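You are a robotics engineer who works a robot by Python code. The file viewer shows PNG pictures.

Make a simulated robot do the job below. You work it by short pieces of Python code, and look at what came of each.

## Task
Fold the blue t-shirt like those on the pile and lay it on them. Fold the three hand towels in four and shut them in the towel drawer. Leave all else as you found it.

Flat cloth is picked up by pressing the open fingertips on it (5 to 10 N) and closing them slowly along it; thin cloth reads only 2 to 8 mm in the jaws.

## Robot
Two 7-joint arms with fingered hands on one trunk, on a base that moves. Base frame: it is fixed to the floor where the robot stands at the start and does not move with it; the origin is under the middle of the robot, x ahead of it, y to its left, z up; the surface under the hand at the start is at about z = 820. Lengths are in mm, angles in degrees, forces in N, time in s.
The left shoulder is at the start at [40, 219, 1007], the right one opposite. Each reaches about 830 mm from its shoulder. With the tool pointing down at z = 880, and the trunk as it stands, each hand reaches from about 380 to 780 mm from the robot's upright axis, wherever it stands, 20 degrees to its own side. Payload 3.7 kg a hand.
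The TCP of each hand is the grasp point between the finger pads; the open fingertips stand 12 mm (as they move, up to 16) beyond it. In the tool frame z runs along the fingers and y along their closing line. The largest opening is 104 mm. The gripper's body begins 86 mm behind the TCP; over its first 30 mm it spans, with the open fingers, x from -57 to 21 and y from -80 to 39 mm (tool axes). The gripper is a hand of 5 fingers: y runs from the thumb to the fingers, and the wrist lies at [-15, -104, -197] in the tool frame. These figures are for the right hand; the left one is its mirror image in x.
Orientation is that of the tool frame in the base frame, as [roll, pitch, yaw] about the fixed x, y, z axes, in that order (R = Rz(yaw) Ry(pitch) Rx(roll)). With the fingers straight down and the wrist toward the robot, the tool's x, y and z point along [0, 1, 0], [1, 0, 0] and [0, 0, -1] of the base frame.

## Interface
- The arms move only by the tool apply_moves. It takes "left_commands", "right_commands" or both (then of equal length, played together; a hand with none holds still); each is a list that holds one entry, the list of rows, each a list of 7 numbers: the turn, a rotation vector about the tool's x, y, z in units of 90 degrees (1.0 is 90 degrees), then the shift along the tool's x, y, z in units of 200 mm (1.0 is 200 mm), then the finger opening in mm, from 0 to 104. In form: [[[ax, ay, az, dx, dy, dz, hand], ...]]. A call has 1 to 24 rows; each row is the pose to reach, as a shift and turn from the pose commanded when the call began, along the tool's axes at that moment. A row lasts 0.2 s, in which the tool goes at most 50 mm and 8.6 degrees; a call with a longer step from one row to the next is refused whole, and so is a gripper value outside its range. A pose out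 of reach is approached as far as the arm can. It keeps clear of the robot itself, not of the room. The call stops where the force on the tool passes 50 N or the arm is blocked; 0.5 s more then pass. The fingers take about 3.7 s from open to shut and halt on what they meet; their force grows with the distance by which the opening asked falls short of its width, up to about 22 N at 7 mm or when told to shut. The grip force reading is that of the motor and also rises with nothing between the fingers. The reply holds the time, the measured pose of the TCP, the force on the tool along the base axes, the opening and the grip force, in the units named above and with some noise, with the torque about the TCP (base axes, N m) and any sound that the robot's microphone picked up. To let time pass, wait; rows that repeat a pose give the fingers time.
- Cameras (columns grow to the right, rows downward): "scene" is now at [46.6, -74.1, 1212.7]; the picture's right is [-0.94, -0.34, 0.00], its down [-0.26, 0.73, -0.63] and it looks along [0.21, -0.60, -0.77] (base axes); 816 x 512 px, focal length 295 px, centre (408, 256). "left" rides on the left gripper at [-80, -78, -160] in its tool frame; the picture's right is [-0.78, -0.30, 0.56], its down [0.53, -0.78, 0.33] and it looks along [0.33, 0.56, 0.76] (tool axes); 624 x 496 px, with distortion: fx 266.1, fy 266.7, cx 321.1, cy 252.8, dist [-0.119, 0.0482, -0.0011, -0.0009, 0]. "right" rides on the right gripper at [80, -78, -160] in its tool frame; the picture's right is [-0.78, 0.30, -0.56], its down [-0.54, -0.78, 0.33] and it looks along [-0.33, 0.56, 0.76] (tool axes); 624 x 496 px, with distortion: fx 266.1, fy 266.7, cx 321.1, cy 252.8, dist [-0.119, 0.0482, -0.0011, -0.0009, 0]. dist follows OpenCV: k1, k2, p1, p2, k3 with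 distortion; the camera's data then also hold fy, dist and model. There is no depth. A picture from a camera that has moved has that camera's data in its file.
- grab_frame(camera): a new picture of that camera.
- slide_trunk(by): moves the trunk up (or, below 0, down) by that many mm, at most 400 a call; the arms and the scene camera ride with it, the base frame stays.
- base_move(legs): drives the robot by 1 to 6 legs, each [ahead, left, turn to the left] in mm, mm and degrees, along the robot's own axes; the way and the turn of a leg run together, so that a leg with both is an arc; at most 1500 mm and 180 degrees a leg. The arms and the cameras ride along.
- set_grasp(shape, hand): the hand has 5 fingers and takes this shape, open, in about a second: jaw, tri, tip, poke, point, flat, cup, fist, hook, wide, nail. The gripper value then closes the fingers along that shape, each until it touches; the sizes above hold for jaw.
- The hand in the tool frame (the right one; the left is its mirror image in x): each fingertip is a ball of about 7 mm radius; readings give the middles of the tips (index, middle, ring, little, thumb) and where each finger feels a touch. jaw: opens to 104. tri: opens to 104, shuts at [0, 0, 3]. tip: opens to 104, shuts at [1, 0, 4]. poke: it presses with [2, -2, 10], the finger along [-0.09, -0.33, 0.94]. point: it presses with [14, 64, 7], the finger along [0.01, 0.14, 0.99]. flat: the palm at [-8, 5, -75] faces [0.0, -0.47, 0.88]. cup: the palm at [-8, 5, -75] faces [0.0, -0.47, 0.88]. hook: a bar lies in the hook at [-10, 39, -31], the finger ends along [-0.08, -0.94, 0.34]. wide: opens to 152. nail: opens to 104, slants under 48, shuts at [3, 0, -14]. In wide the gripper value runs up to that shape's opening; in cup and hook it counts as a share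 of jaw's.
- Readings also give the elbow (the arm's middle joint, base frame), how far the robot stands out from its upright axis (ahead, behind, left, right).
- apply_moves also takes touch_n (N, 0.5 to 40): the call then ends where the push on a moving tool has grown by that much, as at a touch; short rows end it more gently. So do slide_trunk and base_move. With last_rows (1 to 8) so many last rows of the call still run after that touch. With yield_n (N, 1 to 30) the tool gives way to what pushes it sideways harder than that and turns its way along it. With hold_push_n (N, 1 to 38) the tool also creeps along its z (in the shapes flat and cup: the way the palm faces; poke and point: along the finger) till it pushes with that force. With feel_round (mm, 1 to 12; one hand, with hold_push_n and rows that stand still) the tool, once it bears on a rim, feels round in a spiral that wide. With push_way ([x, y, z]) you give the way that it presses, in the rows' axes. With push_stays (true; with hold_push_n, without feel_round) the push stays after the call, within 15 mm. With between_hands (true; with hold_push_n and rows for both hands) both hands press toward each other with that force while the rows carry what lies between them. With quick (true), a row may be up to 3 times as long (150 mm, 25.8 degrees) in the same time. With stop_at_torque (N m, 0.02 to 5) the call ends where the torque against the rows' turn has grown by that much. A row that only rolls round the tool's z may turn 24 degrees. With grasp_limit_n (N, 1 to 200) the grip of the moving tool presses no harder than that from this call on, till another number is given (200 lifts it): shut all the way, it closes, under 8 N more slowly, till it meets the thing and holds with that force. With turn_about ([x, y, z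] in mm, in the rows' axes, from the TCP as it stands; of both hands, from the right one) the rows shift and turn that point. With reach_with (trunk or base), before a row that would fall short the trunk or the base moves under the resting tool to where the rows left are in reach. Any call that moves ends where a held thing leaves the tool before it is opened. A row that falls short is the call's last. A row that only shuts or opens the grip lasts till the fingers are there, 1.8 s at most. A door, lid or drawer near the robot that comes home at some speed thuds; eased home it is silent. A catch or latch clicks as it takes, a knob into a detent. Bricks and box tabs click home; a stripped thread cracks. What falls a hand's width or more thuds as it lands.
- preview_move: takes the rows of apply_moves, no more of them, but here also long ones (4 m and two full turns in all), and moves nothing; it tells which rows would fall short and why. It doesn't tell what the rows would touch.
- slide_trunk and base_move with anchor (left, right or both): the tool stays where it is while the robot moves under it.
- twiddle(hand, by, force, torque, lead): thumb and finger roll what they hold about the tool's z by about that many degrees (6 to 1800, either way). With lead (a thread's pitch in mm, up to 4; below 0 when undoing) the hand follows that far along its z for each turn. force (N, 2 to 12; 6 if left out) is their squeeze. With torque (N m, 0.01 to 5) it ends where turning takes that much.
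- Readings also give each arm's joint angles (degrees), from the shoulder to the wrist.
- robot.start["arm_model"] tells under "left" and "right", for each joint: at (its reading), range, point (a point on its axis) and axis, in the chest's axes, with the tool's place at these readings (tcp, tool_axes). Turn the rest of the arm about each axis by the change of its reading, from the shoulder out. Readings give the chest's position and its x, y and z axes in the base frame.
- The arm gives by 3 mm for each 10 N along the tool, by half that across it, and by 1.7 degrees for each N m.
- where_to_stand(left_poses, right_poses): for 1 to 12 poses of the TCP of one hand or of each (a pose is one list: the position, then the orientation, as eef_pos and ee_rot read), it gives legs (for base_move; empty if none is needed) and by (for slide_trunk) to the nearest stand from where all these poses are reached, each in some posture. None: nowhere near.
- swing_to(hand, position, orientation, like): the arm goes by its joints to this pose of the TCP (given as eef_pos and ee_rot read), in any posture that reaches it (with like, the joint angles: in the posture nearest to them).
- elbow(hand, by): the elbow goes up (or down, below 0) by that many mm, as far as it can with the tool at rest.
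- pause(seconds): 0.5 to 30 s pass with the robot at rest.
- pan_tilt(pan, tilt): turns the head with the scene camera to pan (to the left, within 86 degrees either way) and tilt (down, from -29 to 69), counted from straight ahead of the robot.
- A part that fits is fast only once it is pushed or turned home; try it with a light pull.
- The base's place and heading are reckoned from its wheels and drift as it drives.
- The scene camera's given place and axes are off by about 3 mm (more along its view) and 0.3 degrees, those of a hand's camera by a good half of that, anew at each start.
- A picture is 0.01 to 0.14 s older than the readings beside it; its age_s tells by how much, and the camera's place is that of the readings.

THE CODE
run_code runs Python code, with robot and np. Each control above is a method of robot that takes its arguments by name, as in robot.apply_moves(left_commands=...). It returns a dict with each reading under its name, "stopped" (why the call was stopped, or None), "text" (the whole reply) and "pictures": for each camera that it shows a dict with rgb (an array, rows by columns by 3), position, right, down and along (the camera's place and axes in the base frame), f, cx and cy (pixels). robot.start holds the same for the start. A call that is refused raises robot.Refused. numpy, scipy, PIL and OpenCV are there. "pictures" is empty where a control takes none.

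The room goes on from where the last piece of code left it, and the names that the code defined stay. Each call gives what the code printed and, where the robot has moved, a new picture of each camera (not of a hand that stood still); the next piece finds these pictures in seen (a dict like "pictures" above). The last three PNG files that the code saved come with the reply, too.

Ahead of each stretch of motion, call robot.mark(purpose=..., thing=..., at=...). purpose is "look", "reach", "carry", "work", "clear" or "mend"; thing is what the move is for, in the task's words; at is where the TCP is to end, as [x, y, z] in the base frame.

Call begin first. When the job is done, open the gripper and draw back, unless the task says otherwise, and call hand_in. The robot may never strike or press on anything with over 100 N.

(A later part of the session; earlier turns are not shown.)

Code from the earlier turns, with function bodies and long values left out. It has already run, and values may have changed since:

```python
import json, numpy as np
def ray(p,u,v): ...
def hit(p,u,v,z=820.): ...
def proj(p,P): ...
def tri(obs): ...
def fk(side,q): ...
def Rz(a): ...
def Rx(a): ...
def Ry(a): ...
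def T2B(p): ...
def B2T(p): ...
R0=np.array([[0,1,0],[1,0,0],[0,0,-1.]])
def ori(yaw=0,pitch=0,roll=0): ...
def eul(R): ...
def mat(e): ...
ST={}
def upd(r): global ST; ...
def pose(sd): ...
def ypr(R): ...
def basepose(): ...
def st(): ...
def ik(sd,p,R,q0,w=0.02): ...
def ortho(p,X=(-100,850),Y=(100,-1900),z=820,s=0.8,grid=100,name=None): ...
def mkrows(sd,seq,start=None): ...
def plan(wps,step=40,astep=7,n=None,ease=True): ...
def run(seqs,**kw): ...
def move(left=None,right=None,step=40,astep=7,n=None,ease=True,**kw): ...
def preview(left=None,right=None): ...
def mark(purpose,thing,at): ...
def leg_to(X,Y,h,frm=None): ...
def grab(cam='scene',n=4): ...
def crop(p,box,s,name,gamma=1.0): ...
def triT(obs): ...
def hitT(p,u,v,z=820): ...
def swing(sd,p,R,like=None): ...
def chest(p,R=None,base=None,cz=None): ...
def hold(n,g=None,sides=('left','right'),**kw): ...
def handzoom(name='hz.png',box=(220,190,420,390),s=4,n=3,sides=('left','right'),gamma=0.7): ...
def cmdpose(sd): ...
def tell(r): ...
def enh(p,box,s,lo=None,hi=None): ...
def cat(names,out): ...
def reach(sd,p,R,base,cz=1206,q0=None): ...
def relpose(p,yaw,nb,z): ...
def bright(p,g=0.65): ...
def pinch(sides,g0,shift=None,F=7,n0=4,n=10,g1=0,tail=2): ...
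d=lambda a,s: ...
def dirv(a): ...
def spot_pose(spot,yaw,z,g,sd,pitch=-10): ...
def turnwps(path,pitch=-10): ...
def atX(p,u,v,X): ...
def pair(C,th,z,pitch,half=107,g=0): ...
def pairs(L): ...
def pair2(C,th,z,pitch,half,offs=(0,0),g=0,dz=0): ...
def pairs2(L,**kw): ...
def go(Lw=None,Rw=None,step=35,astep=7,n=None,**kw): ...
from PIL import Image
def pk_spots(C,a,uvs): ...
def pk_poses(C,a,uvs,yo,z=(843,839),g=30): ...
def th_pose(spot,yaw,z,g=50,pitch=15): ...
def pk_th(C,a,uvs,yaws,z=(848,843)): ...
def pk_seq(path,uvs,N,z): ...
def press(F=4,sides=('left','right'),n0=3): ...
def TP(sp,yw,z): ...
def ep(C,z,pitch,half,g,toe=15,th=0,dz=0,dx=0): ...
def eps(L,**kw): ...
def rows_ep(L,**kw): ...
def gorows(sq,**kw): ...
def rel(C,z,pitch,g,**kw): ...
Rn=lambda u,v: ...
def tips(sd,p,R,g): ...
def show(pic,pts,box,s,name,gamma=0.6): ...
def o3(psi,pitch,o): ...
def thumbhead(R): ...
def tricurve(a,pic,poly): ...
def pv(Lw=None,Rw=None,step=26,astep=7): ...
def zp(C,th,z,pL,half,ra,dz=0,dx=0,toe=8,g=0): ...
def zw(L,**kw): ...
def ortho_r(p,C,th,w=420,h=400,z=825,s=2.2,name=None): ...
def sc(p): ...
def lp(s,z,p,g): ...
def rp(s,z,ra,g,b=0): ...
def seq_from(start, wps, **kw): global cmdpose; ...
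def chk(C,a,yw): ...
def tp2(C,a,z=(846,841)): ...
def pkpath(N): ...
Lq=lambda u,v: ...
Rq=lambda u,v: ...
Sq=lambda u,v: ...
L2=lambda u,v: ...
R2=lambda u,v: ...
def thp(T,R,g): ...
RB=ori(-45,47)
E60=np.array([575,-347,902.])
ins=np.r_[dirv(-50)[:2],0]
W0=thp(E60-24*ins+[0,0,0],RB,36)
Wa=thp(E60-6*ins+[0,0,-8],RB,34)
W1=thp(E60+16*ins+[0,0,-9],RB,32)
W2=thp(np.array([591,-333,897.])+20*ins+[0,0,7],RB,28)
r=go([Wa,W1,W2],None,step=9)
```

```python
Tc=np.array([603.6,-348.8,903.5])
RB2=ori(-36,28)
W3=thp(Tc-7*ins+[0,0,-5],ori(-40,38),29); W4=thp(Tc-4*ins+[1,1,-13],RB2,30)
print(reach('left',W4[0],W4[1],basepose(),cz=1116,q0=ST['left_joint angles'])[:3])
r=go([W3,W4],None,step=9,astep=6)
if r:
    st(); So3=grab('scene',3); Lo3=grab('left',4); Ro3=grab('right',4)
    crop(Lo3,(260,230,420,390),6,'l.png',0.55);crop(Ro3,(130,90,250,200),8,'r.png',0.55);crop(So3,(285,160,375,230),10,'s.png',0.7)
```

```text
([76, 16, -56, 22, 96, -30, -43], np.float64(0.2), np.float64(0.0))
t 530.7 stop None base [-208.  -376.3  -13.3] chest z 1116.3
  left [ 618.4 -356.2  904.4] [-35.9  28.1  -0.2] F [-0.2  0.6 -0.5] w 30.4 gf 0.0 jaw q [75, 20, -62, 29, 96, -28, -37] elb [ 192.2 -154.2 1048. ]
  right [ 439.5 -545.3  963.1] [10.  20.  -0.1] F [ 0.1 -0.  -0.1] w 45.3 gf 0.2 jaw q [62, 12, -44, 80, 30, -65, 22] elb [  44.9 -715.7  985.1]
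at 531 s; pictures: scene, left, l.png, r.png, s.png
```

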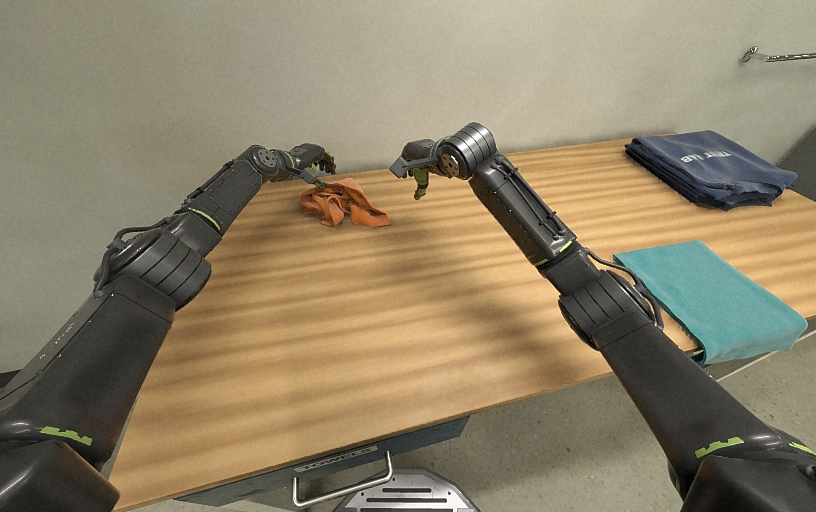

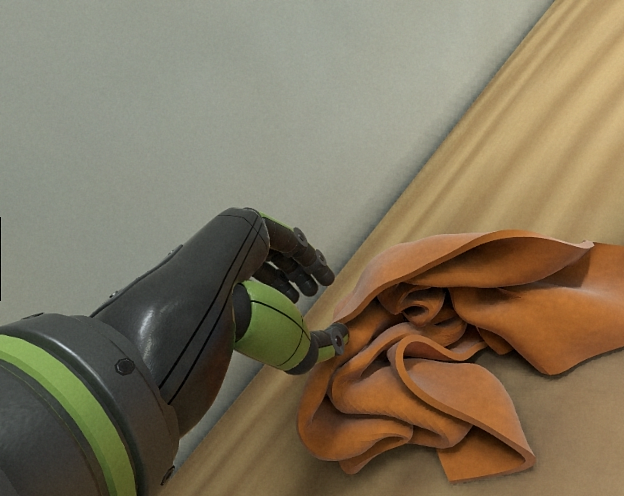

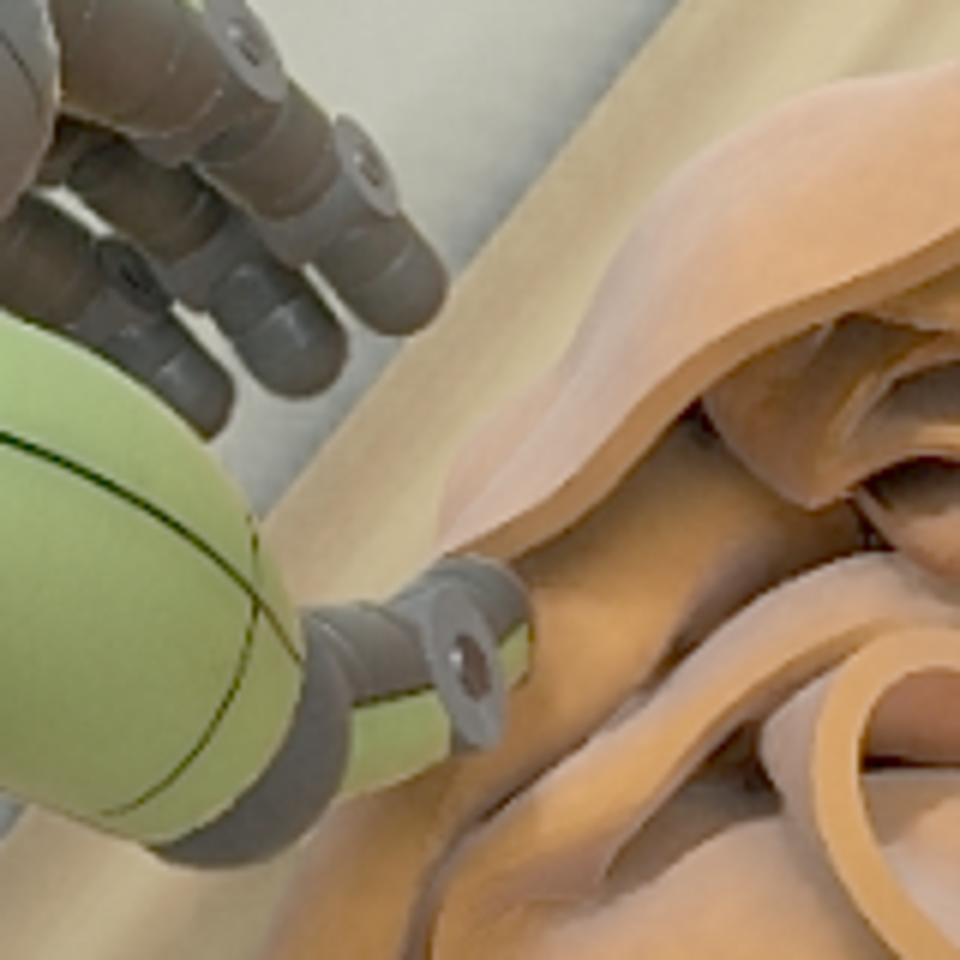

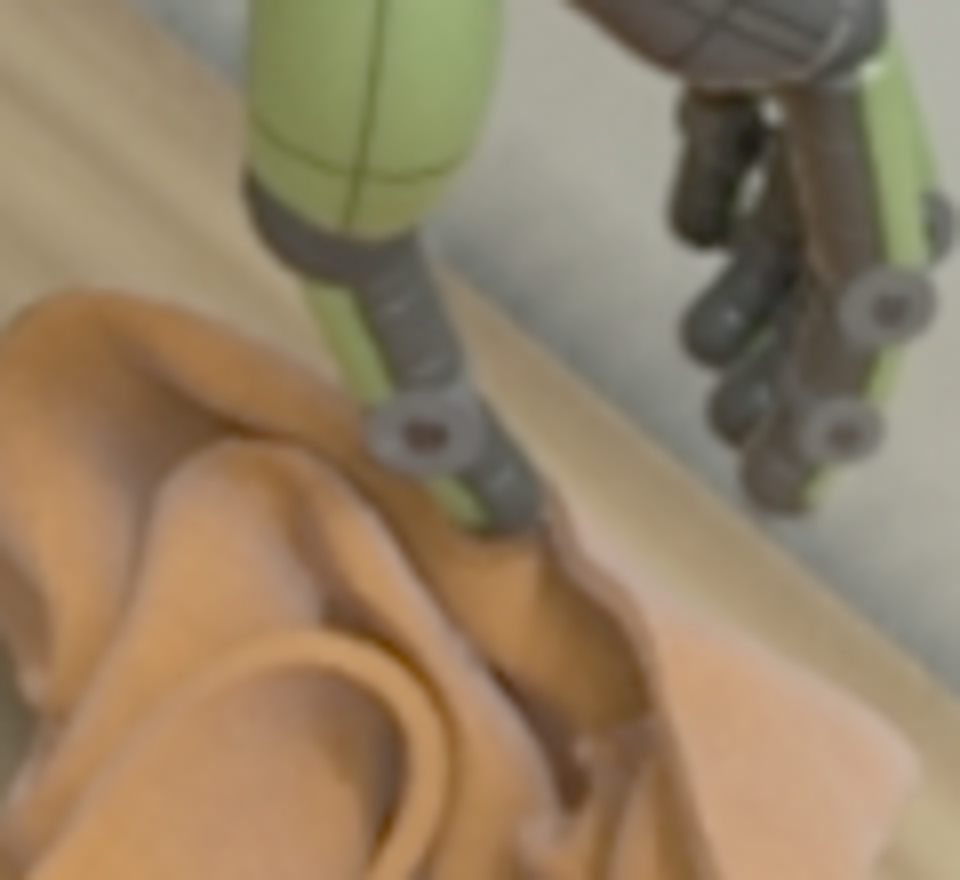

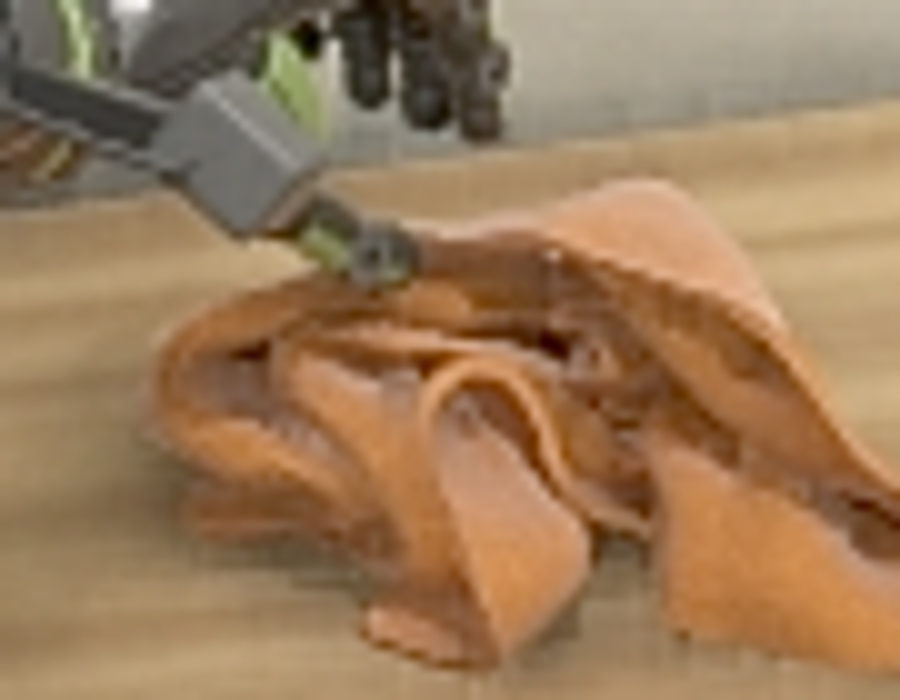

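```python
L3=lambda u,v:(Lo3,260+u/6-.5,230+v/6-.5); R3=lambda u,v:(Ro3,130+u/8-.5,90+v/8-.5)
print('thumb',triT([L3(475,608),R3(510,500)]),tips('left',*pose('left'),30)[3])
print('infl',triT([L3(555,520),R3(568,565)]))
print('arch',triT([L3(705,370),R3(635,615)]))
print('roll',triT([L3(815,505),R3(585,750)]))
eL=[L3(*q) for q in [(480,562),(520,542),(560,518),(610,470),(660,415),(710,368),(770,330),(860,290),(960,245)]]
for q in [(548,510),(558,540),(572,568),(600,590),(630,612),(645,640),(655,690),(672,750)]: print('edge',q,tricurve(R3(*q),Lo3,eL))
print(B2T(Lo3['position']),B2T(Ro3['position']))
```

```text
thumb (array([ 605.2, -347.4,  887.7]), array([2.6, 2.6])) [ 603.1 -345.2  890.9]
infl (array([ 603.6, -361.2,  886.9]), array([3.1, 3.1]))
arch (array([ 584.7, -381.1,  899.3]), array([2.1, 2.1]))
roll (array([ 590.9, -382.1,  868.6]), array([1.9, 1.9]))
edge (548, 510) (array([ 539.4, -381.5,  930.9]), np.float64(0.0))
edge (558, 540) (array([ 536.8, -385.4,  930. ]), np.float64(0.0))
edge (572, 568) (array([ 539.1, -387.7,  926.9]), np.float64(0.4))
edge (600, 590) (array([ 546.5, -389.1,  921.8]), np.float64(0.0))
edge (630, 612) (array([ 558.6, -389.3,  914.2]), np.float64(0.0))
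edge (645, 640) (array([ 559.7, -392.6,  911.5]), np.float64(0.0))
edge (655, 690) (array([ 557.6, -398.2,  908.4]), np.float64(1.4))
edge (672, 750) (array([ 564.1, -402.8,  899.6]), np.float64(4.6))
[ 455.6 -338.1 1009.2] [ 300.2 -487.4 1086.9]
at 531 s; pictures: none, as the robot has not moved
```

```python
def oroll(yaw,pitch,roll): return Rz(yaw)@Ry(-pitch)@Rx(roll)@R0
RA=oroll(-15,30,25); print(RA.round(2))
PA=np.array([516,-476,842.])
pre=PA-RA[:,2]*62+[-4,0,4]
print(pre.round(),reach('right',pre,RA,basepose(),cz=1116,q0=ST['right_joint angles'])[:3],reach('right',PA,RA,basepose(),cz=1116,q0=ST['right_joint angles'])[:3])
pL=pose('left')[0]
mark('reach','orange hand towel',PA)
r=go([(pL+[-12,9,22],ori(-36,30),32),((540,-290,965),ori(-38,38),40),((470,-245,985),ori(-40,44),44)],
     [((447,-540,955),oroll(6,21,4),44),((462,-522,930),oroll(-5,26,15),40),(pre,RA,36)],step=28)
if r:
    st(); So3=grab('scene',3); Lo3=grab('left',4); Ro3=grab('right',4)
    crop(Ro3,(190,190,400,400),5,'r.png',0.55); crop(Lo3,(420,150,620,330),5,'l.png',0.55)
```

```text
[[ 0.   0.8  0.6]
 [ 0.9 -0.2  0.3]
 [ 0.4  0.5 -0.8]]
[ 478. -494.  895.] ([46, -1, -35, 71, 3, -42, 45], np.float64(0.0), np.float64(0.0)) ([50, -9, -32, 48, -3, -27, 46], np.float64(0.1), np.float64(0.0))
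t 533.9 stop None base [-208.  -376.3  -13.3] chest z 1115.7
  left [ 469.3 -244.9  984.8] [-39.8  44.1  -0.1] F [-0.3  0.6 -0.6] w 43.7 gf 0.0 jaw q [66, 67, -70, 95, 82, -7, -1] elb [  76.2   74.3 1066.9]
  right [ 477.5 -493.4  894.6] [-15.   30.   24.9] F [ 0.2 -0.4 -0.4] w 37.8 gf 0.1 jaw q [47, 1, -38, 72, 3, -43, 50] elb [  19.  -651.7  912.9]
at 534 s; pictures: scene, right, left, r.png, l.png
```

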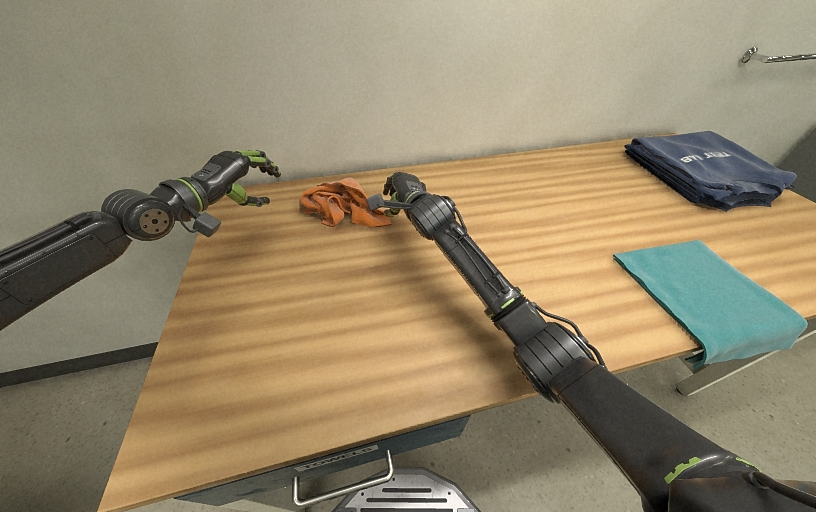

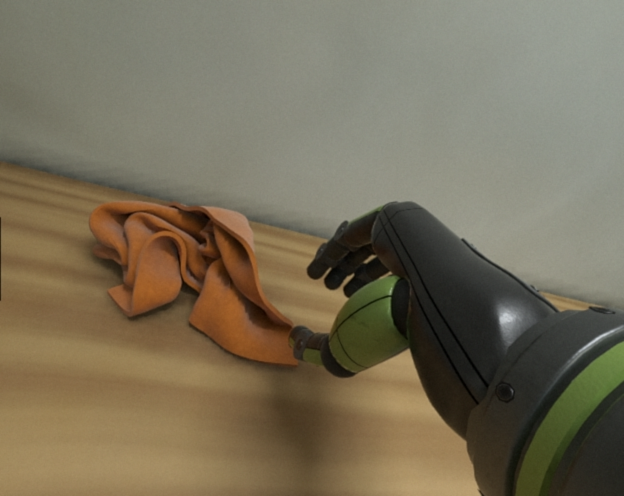

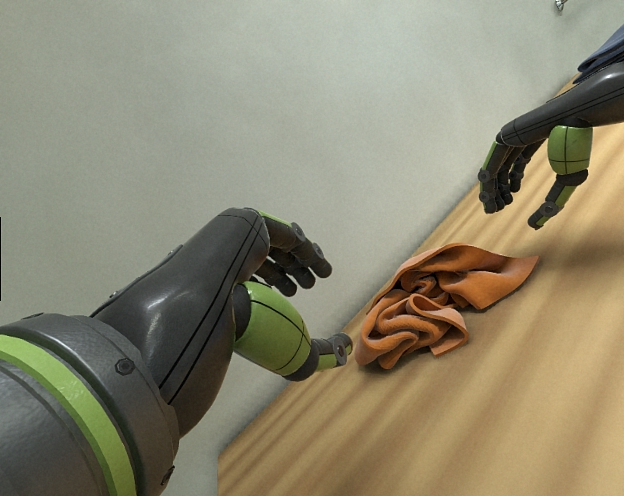

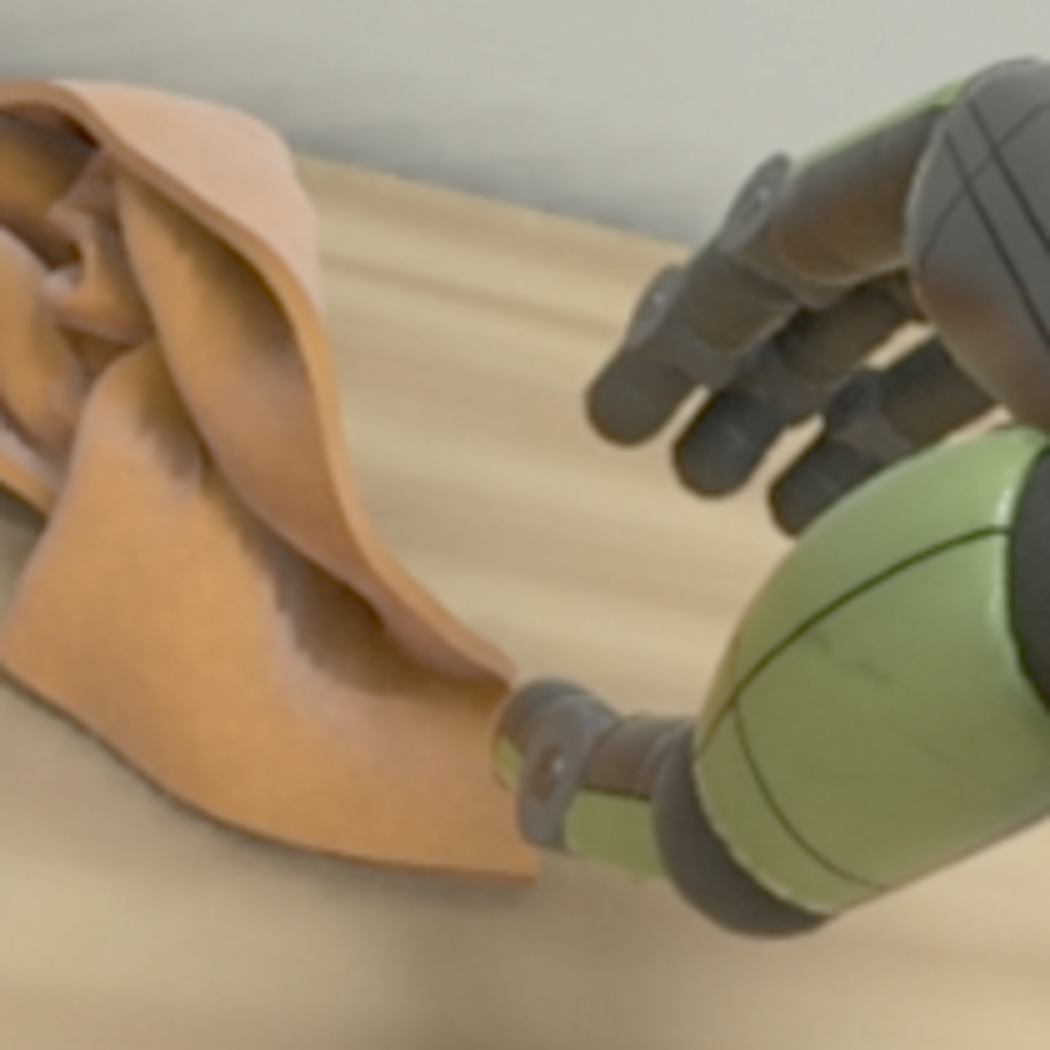

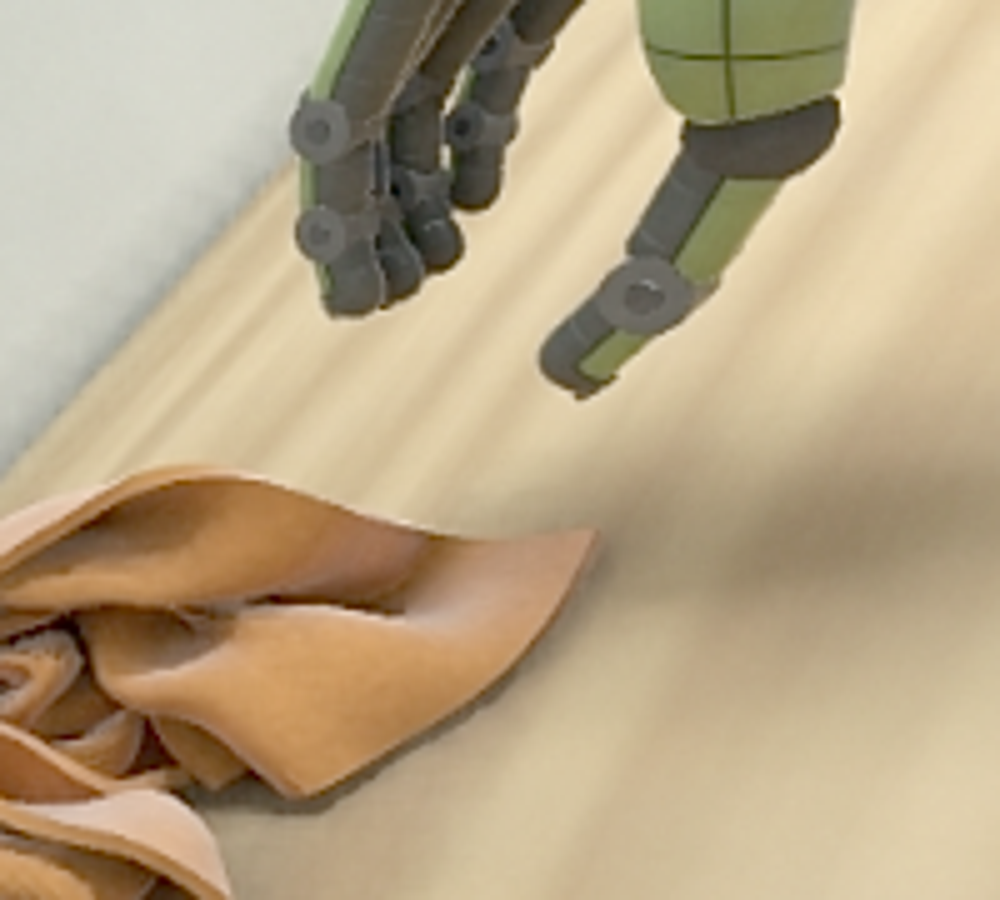

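```python
L3=lambda u,v:(Lo3,420+u/5-.5,150+v/5-.5); R3=lambda u,v:(Ro3,190+u/5-.5,190+v/5-.5)
print('A',triT([L3(598,532),R3(537,880)]))
print('K',triT([L3(455,540),R3(512,682)]))
eL=[L3(*q) for q in [(455,540),(420,532),(370,515),(310,497),(250,475),(190,468),(130,490)]]
for q in [(480,655),(440,620),(400,585),(365,545),(340,470),(325,380),(290,295)]: print('edge',q,tricurve(R3(*q),Lo3,eL))
print('valley',triT([L3(400,612),R3(385,688)]))
print('thumb',triT([L3(570,362),R3(540,725)]),tips('right',*pose('right'),37)[3])
for g in (34,0): print(g,np.round(tips('right',PA,RA,g)))
print(reach('right',PA,RA,basepose(),cz=1116,q0=ST['right_joint angles']))
T=tips('right',PA,RA,34)+tips('right',PA,RA,0)
show(Ro3,T,(220,260,330,380),8,'r.png',0.55);show(Lo3,T,(460,220,560,320),9,'l.png',0.55)
```

```text
A (array([ 477.6, -497.1,  827.2]), array([2.1, 2.1]))
K (array([ 510.4, -489.9,  835.6]), array([1.1, 1.1]))
edge (480, 655) (array([ 509.4, -482.2,  843. ]), np.float64(0.2))
edge (440, 620) (array([ 506.5, -472.9,  852. ]), np.float64(0.2))
edge (400, 585) (array([ 503.6, -464.2,  860.8]), np.float64(0.0))
edge (365, 545) (array([ 502.2, -456.8,  868.9]), np.float64(0.0))
edge (340, 470) (array([ 506.6, -450.1,  879.4]), np.float64(0.2))
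edge (325, 380) (array([ 513.9, -444.5,  891.2]), np.float64(0.2))
edge (290, 295) (array([ 519.8, -436. ,  901.6]), np.float64(0.0))
valley (array([ 516.1, -467.7,  827.4]), array([2.2, 2.2]))
thumb (array([ 455.6, -482.1,  885.1]), array([1.8, 1.8])) [ 457.  -486.6  879. ]
34 [[ 538. -475.  853.]
 [ 538. -490.  847.]
 [ 536. -508.  844.]
 [ 497. -470.  827.]]
0 [[ 524. -471.  845.]
 [ 524. -487.  838.]
 [ 522. -504.  836.]
 [ 511. -473.  836.]]
([52, -6, -38, 48, -2, -27, 52], np.float64(0.0), np.float64(0.0), array([ 295., -171., -182.]))
at 534 s; pictures: r.png, l.png
```

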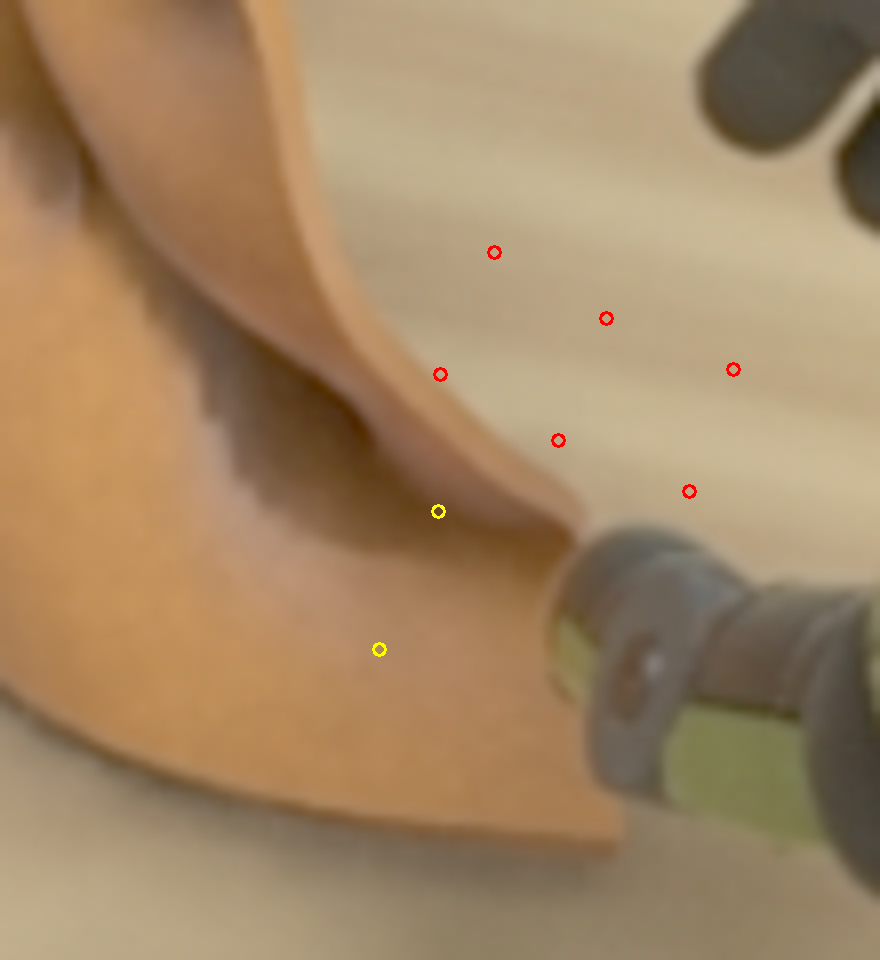

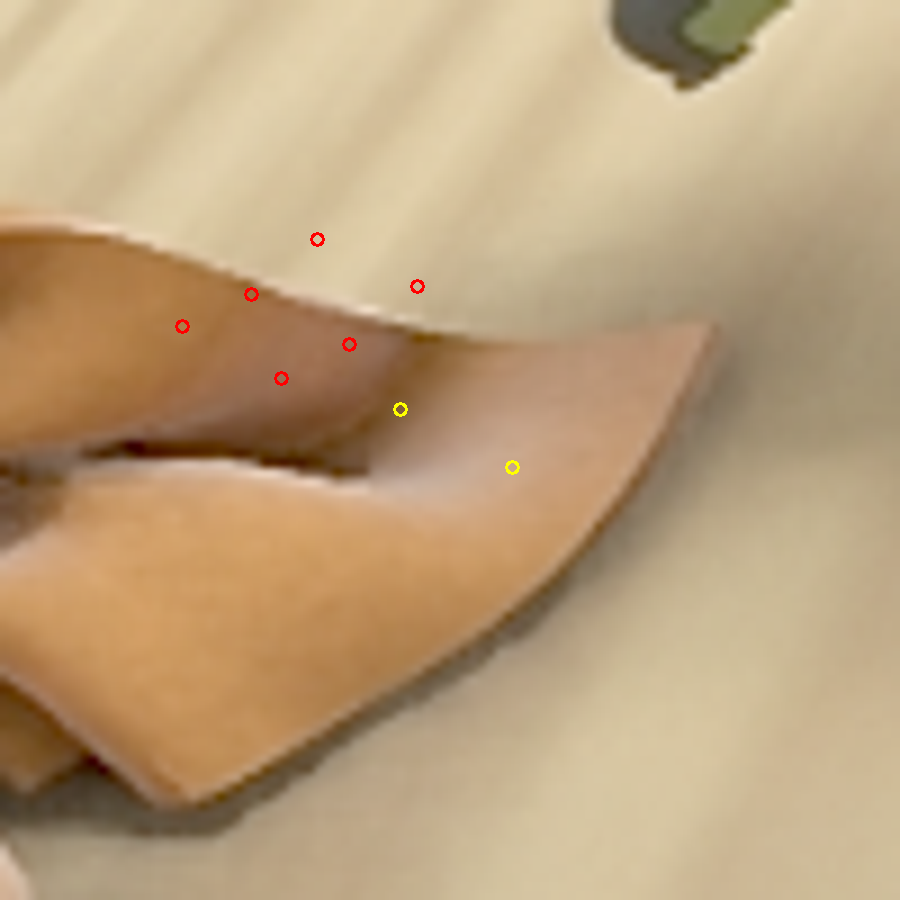

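```python
Tt=np.array([507.5,-473.5,834.5])
Ws=[thp((480,-477,858),RA,34),thp((496,-475,839),RA,30),thp(Tt,RA,26)]
r=go(None,Ws,step=12,touch_n=8)
if r and not r['stopped']:
    r=go(None,[thp(Tt,RA,0)],n=6,ease=False) if False else run(plan({'right':[thp(Tt,RA,0)]},n=6,ease=False))
    r=hold(1,g={'right':[0]},sides=('right',))
st(); Lo3=grab('left',3); Ro3=grab('right',3)
crop(Ro3,(220,220,400,400),5,'r.png',0.55); crop(Lo3,(450,180,580,320),7,'l.png',0.55)
print(ST['right_fingertips'],[l for l in ST['text'].split('\n') if 'touch' in l])
```

```text
t 539.6 stop None base [-208.  -376.3  -13.3] chest z 1115.5
  left [ 469.4 -244.7  984.7] [-39.9  44.1  -0.1] F [-0.1  0.6 -0.4] w 43.7 gf 0.1 jaw q [66, 67, -70, 95, 82, -7, -1] elb [  76.2   74.3 1066.9]
  right [ 513.7 -476.   840.2] [-14.9  30.   24.9] F [0.3 0.  0.1] w 0.0 gf 21.9 jaw q [56, -1, -55, 51, -2, -28, 70] elb [  47.1 -643.2  947.9]
[[8.4, 3.8, 5.1], [-10.5, 1.8, 3.7], [-28.0, -1.4, 0.4], [-42.4, 1.1, -12.5], [0.9, -4.8, 3.3]] []
at 540 s; pictures: scene, right, r.png, l.png
```

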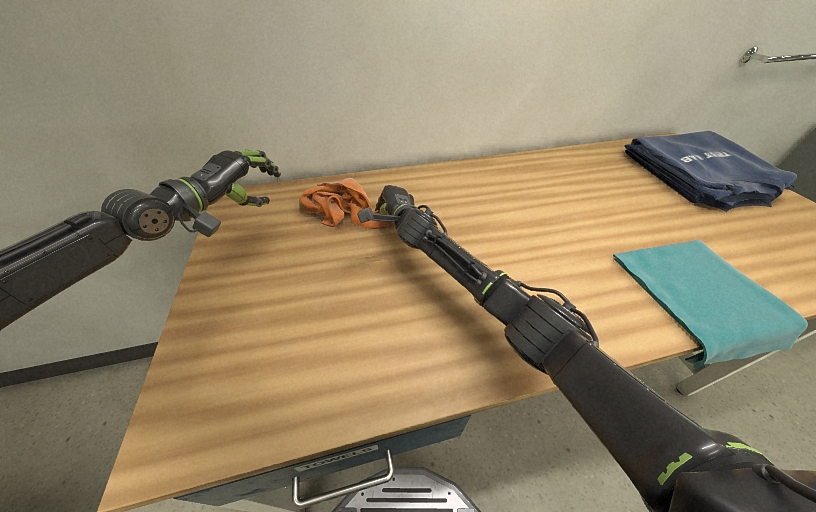

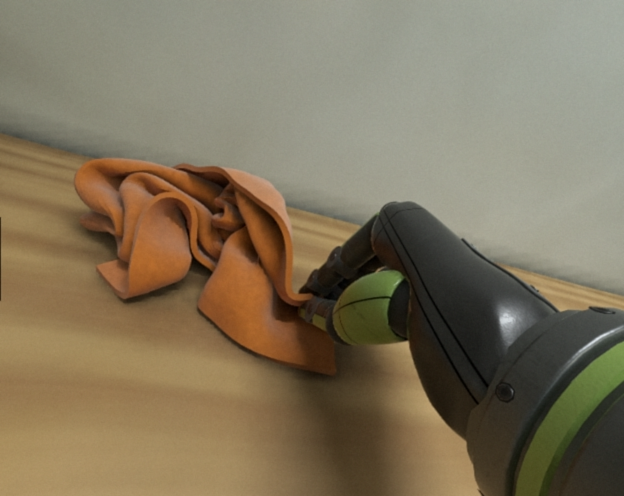

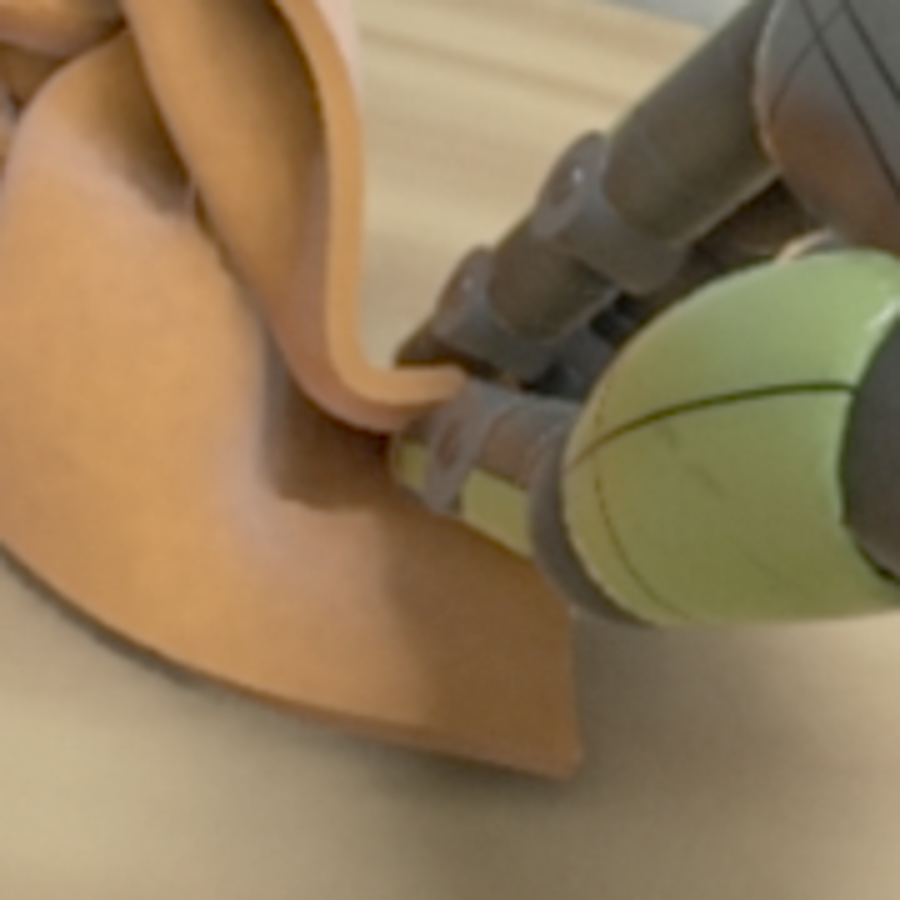

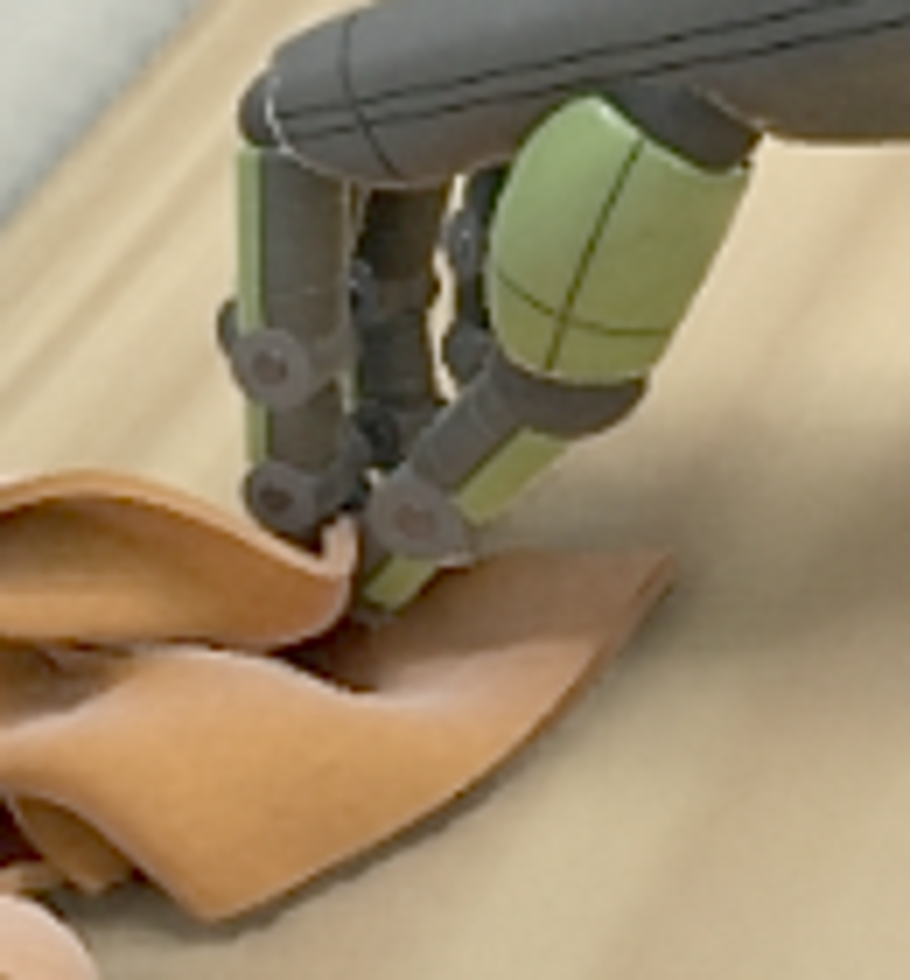

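```python
mark('carry','orange hand towel',(370,-430,1140))
r=go(None,[((505,-474,885),oroll(-14,30,22),0),((465,-462,985),oroll(-8,33,16),0),((400,-445,1100),oroll(0,40,10),0),((372,-436,1140),oroll(3,44,8),0)],step=26)
st(); So3=grab('scene',2); Lo3=grab('left',2); Ro3=grab('right',2)
crop(So3,(290,30,450,260),4.5,'s.png',0.7)
```

```text
t 543.1 stop None base [-208.1 -376.4  -13.3] chest z 1116.0
  left [ 469.4 -244.9  984.7] [-39.9  44.1  -0.1] F [ 0.   0.4 -0.6] w 43.7 gf 0.0 jaw q [66, 67, -70, 95, 82, -7, -2] elb [  76.4   73.3 1067.2]
  right [ 371.8 -436.6 1141.3] [ 2.6 43.9  8.3] F [ 0.3  0.1 -0.8] w 0.0 gf 22.2 jaw q [74, 11, -53, 104, 14, -73, 55] elb [  67.9 -713.2 1041.1]
at 544 s; pictures: scene, right, s.png
```

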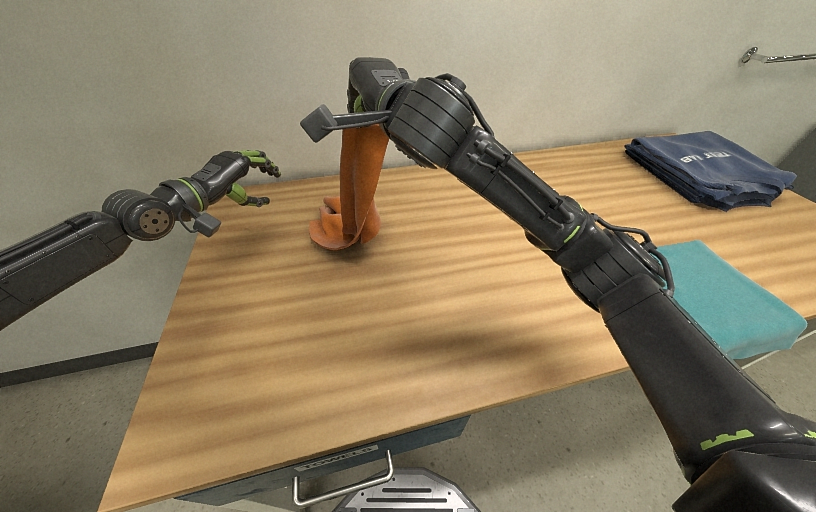

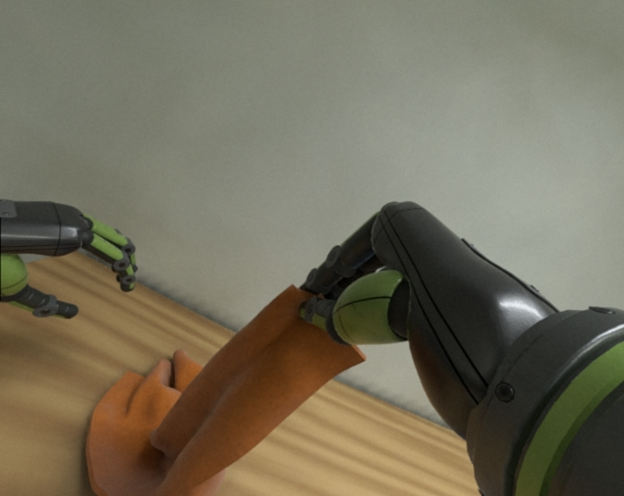

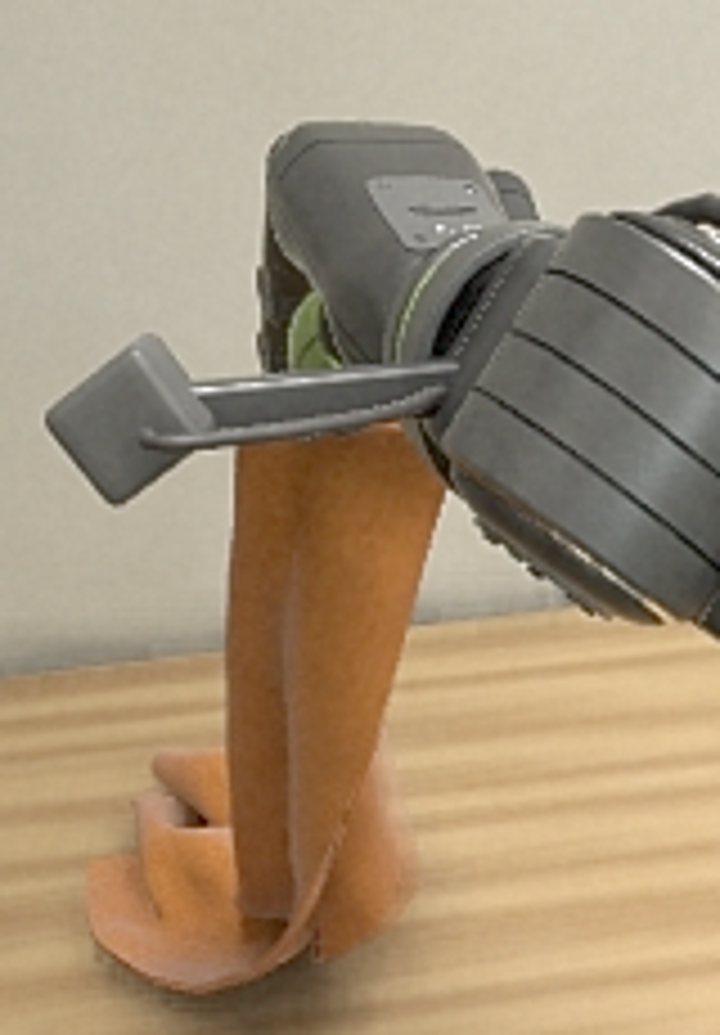

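```python
Lo3=grab('left',4);Ro3=grab('right',4);So3=grab('scene',3)
crop(Lo3,(340,0,624,496),2.6,'l.png',0.55); crop(Ro3,(60,250,400,496),3.6,'r.png',0.5)
```

```text
at 544 s; pictures: l.png, r.png
```

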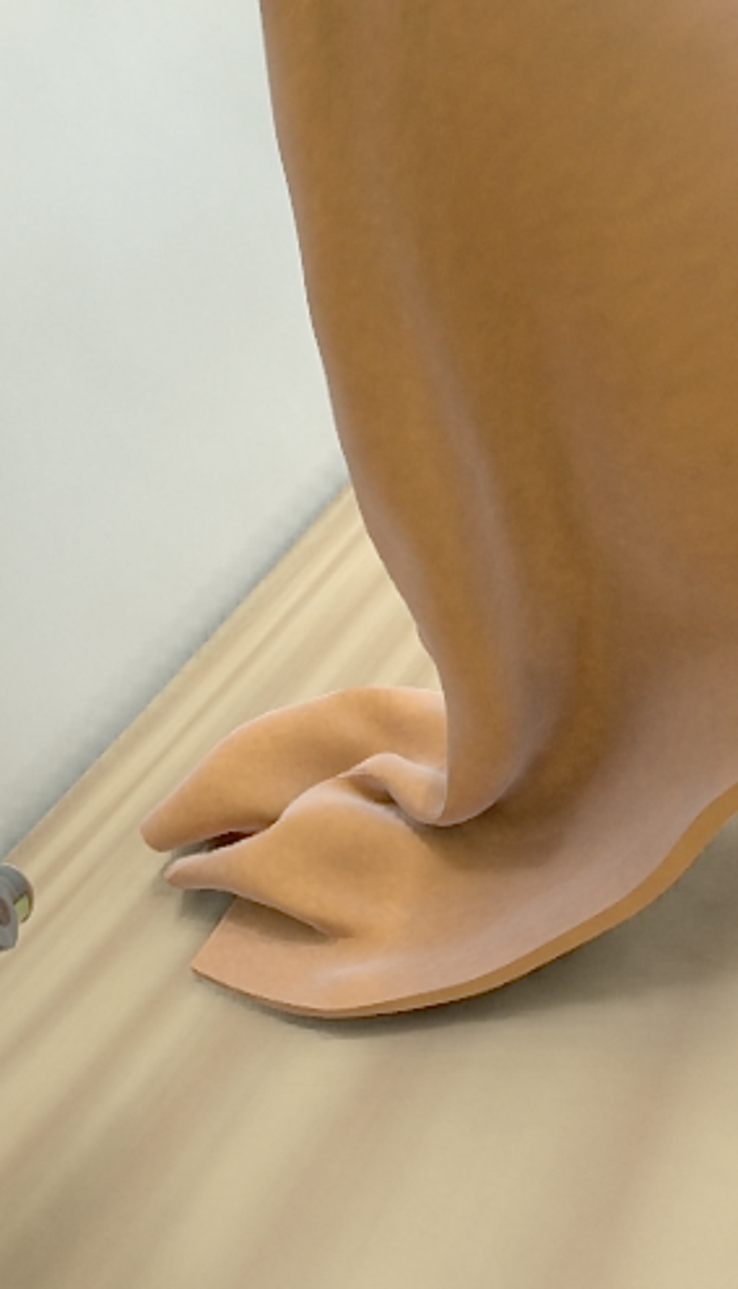

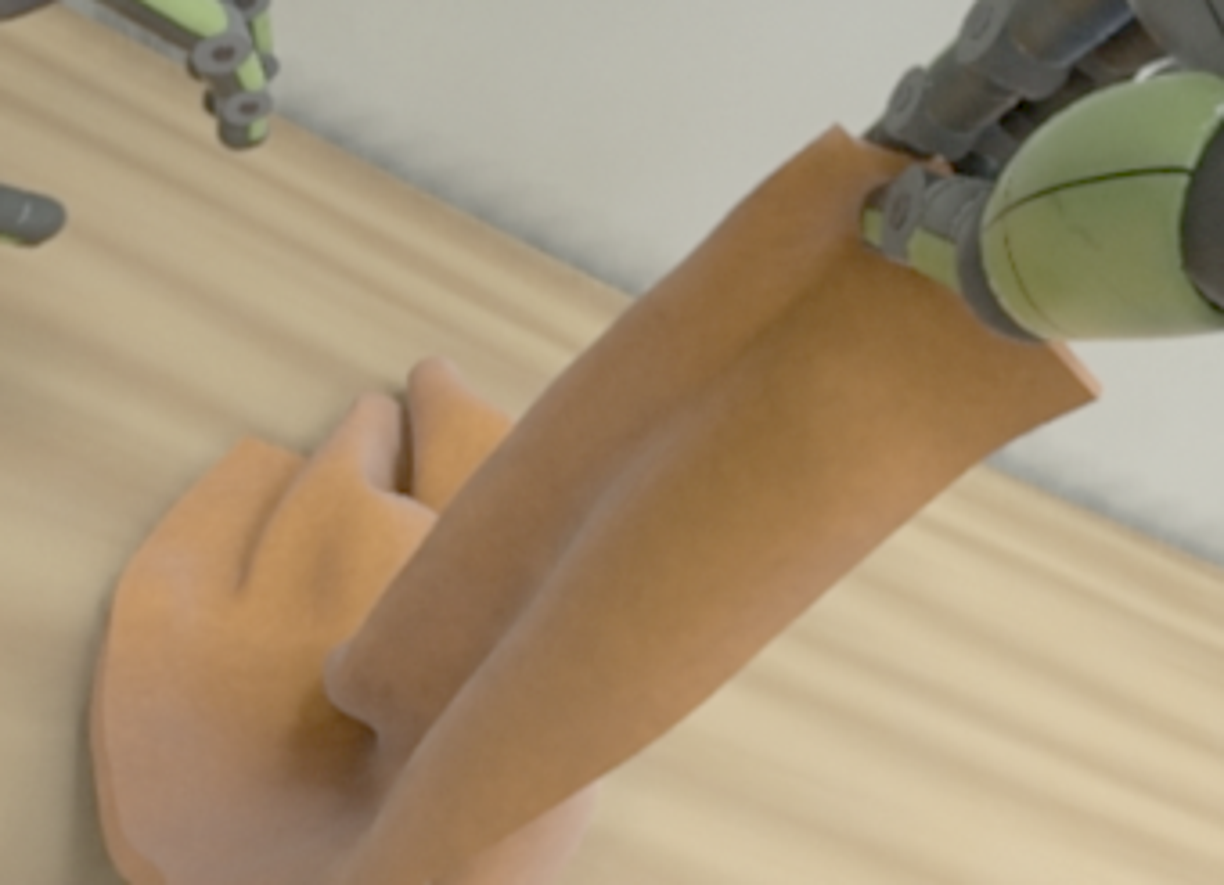

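```python
So3=grab('scene',8)
crop(So3,(300,165,400,265),10,'s.png',0.55)
for uv in [(381,228),(361,243),(374,198),(345,234),(333,251)]: print(uv,hitT(So3,*uv,823),atX(So3,*uv,400),atX(So3,*uv,440))
Image.fromarray((255*(Lo3['rgb']/255.)**0.6).astype(np.uint8)).resize((1248,992),Image.BICUBIC).save('l.png')
```

```text
(381, 228) [ 479.3 -466.7  823. ] [ 400.  -457.6  891.4] [ 440.  -462.2  856.9]
(361, 243) [ 434.8 -409.   823. ] [ 400.  -408.4  855.5] [ 440.  -409.1  818.1]
(374, 198) [ 615.7 -469.5  823. ] [ 400.  -448.4  974. ] [ 440.  -452.3  946. ]
(345, 234) [ 477.3 -373.4  823. ] [ 400.  -376.8  889.9] [ 440.  -375.   855.3]
(333, 251) [ 422.5 -339.9  823. ] [ 400.  -342.5  844.5] [ 440.  -338.   806.2]
at 544 s; pictures: s.png, l.png
```

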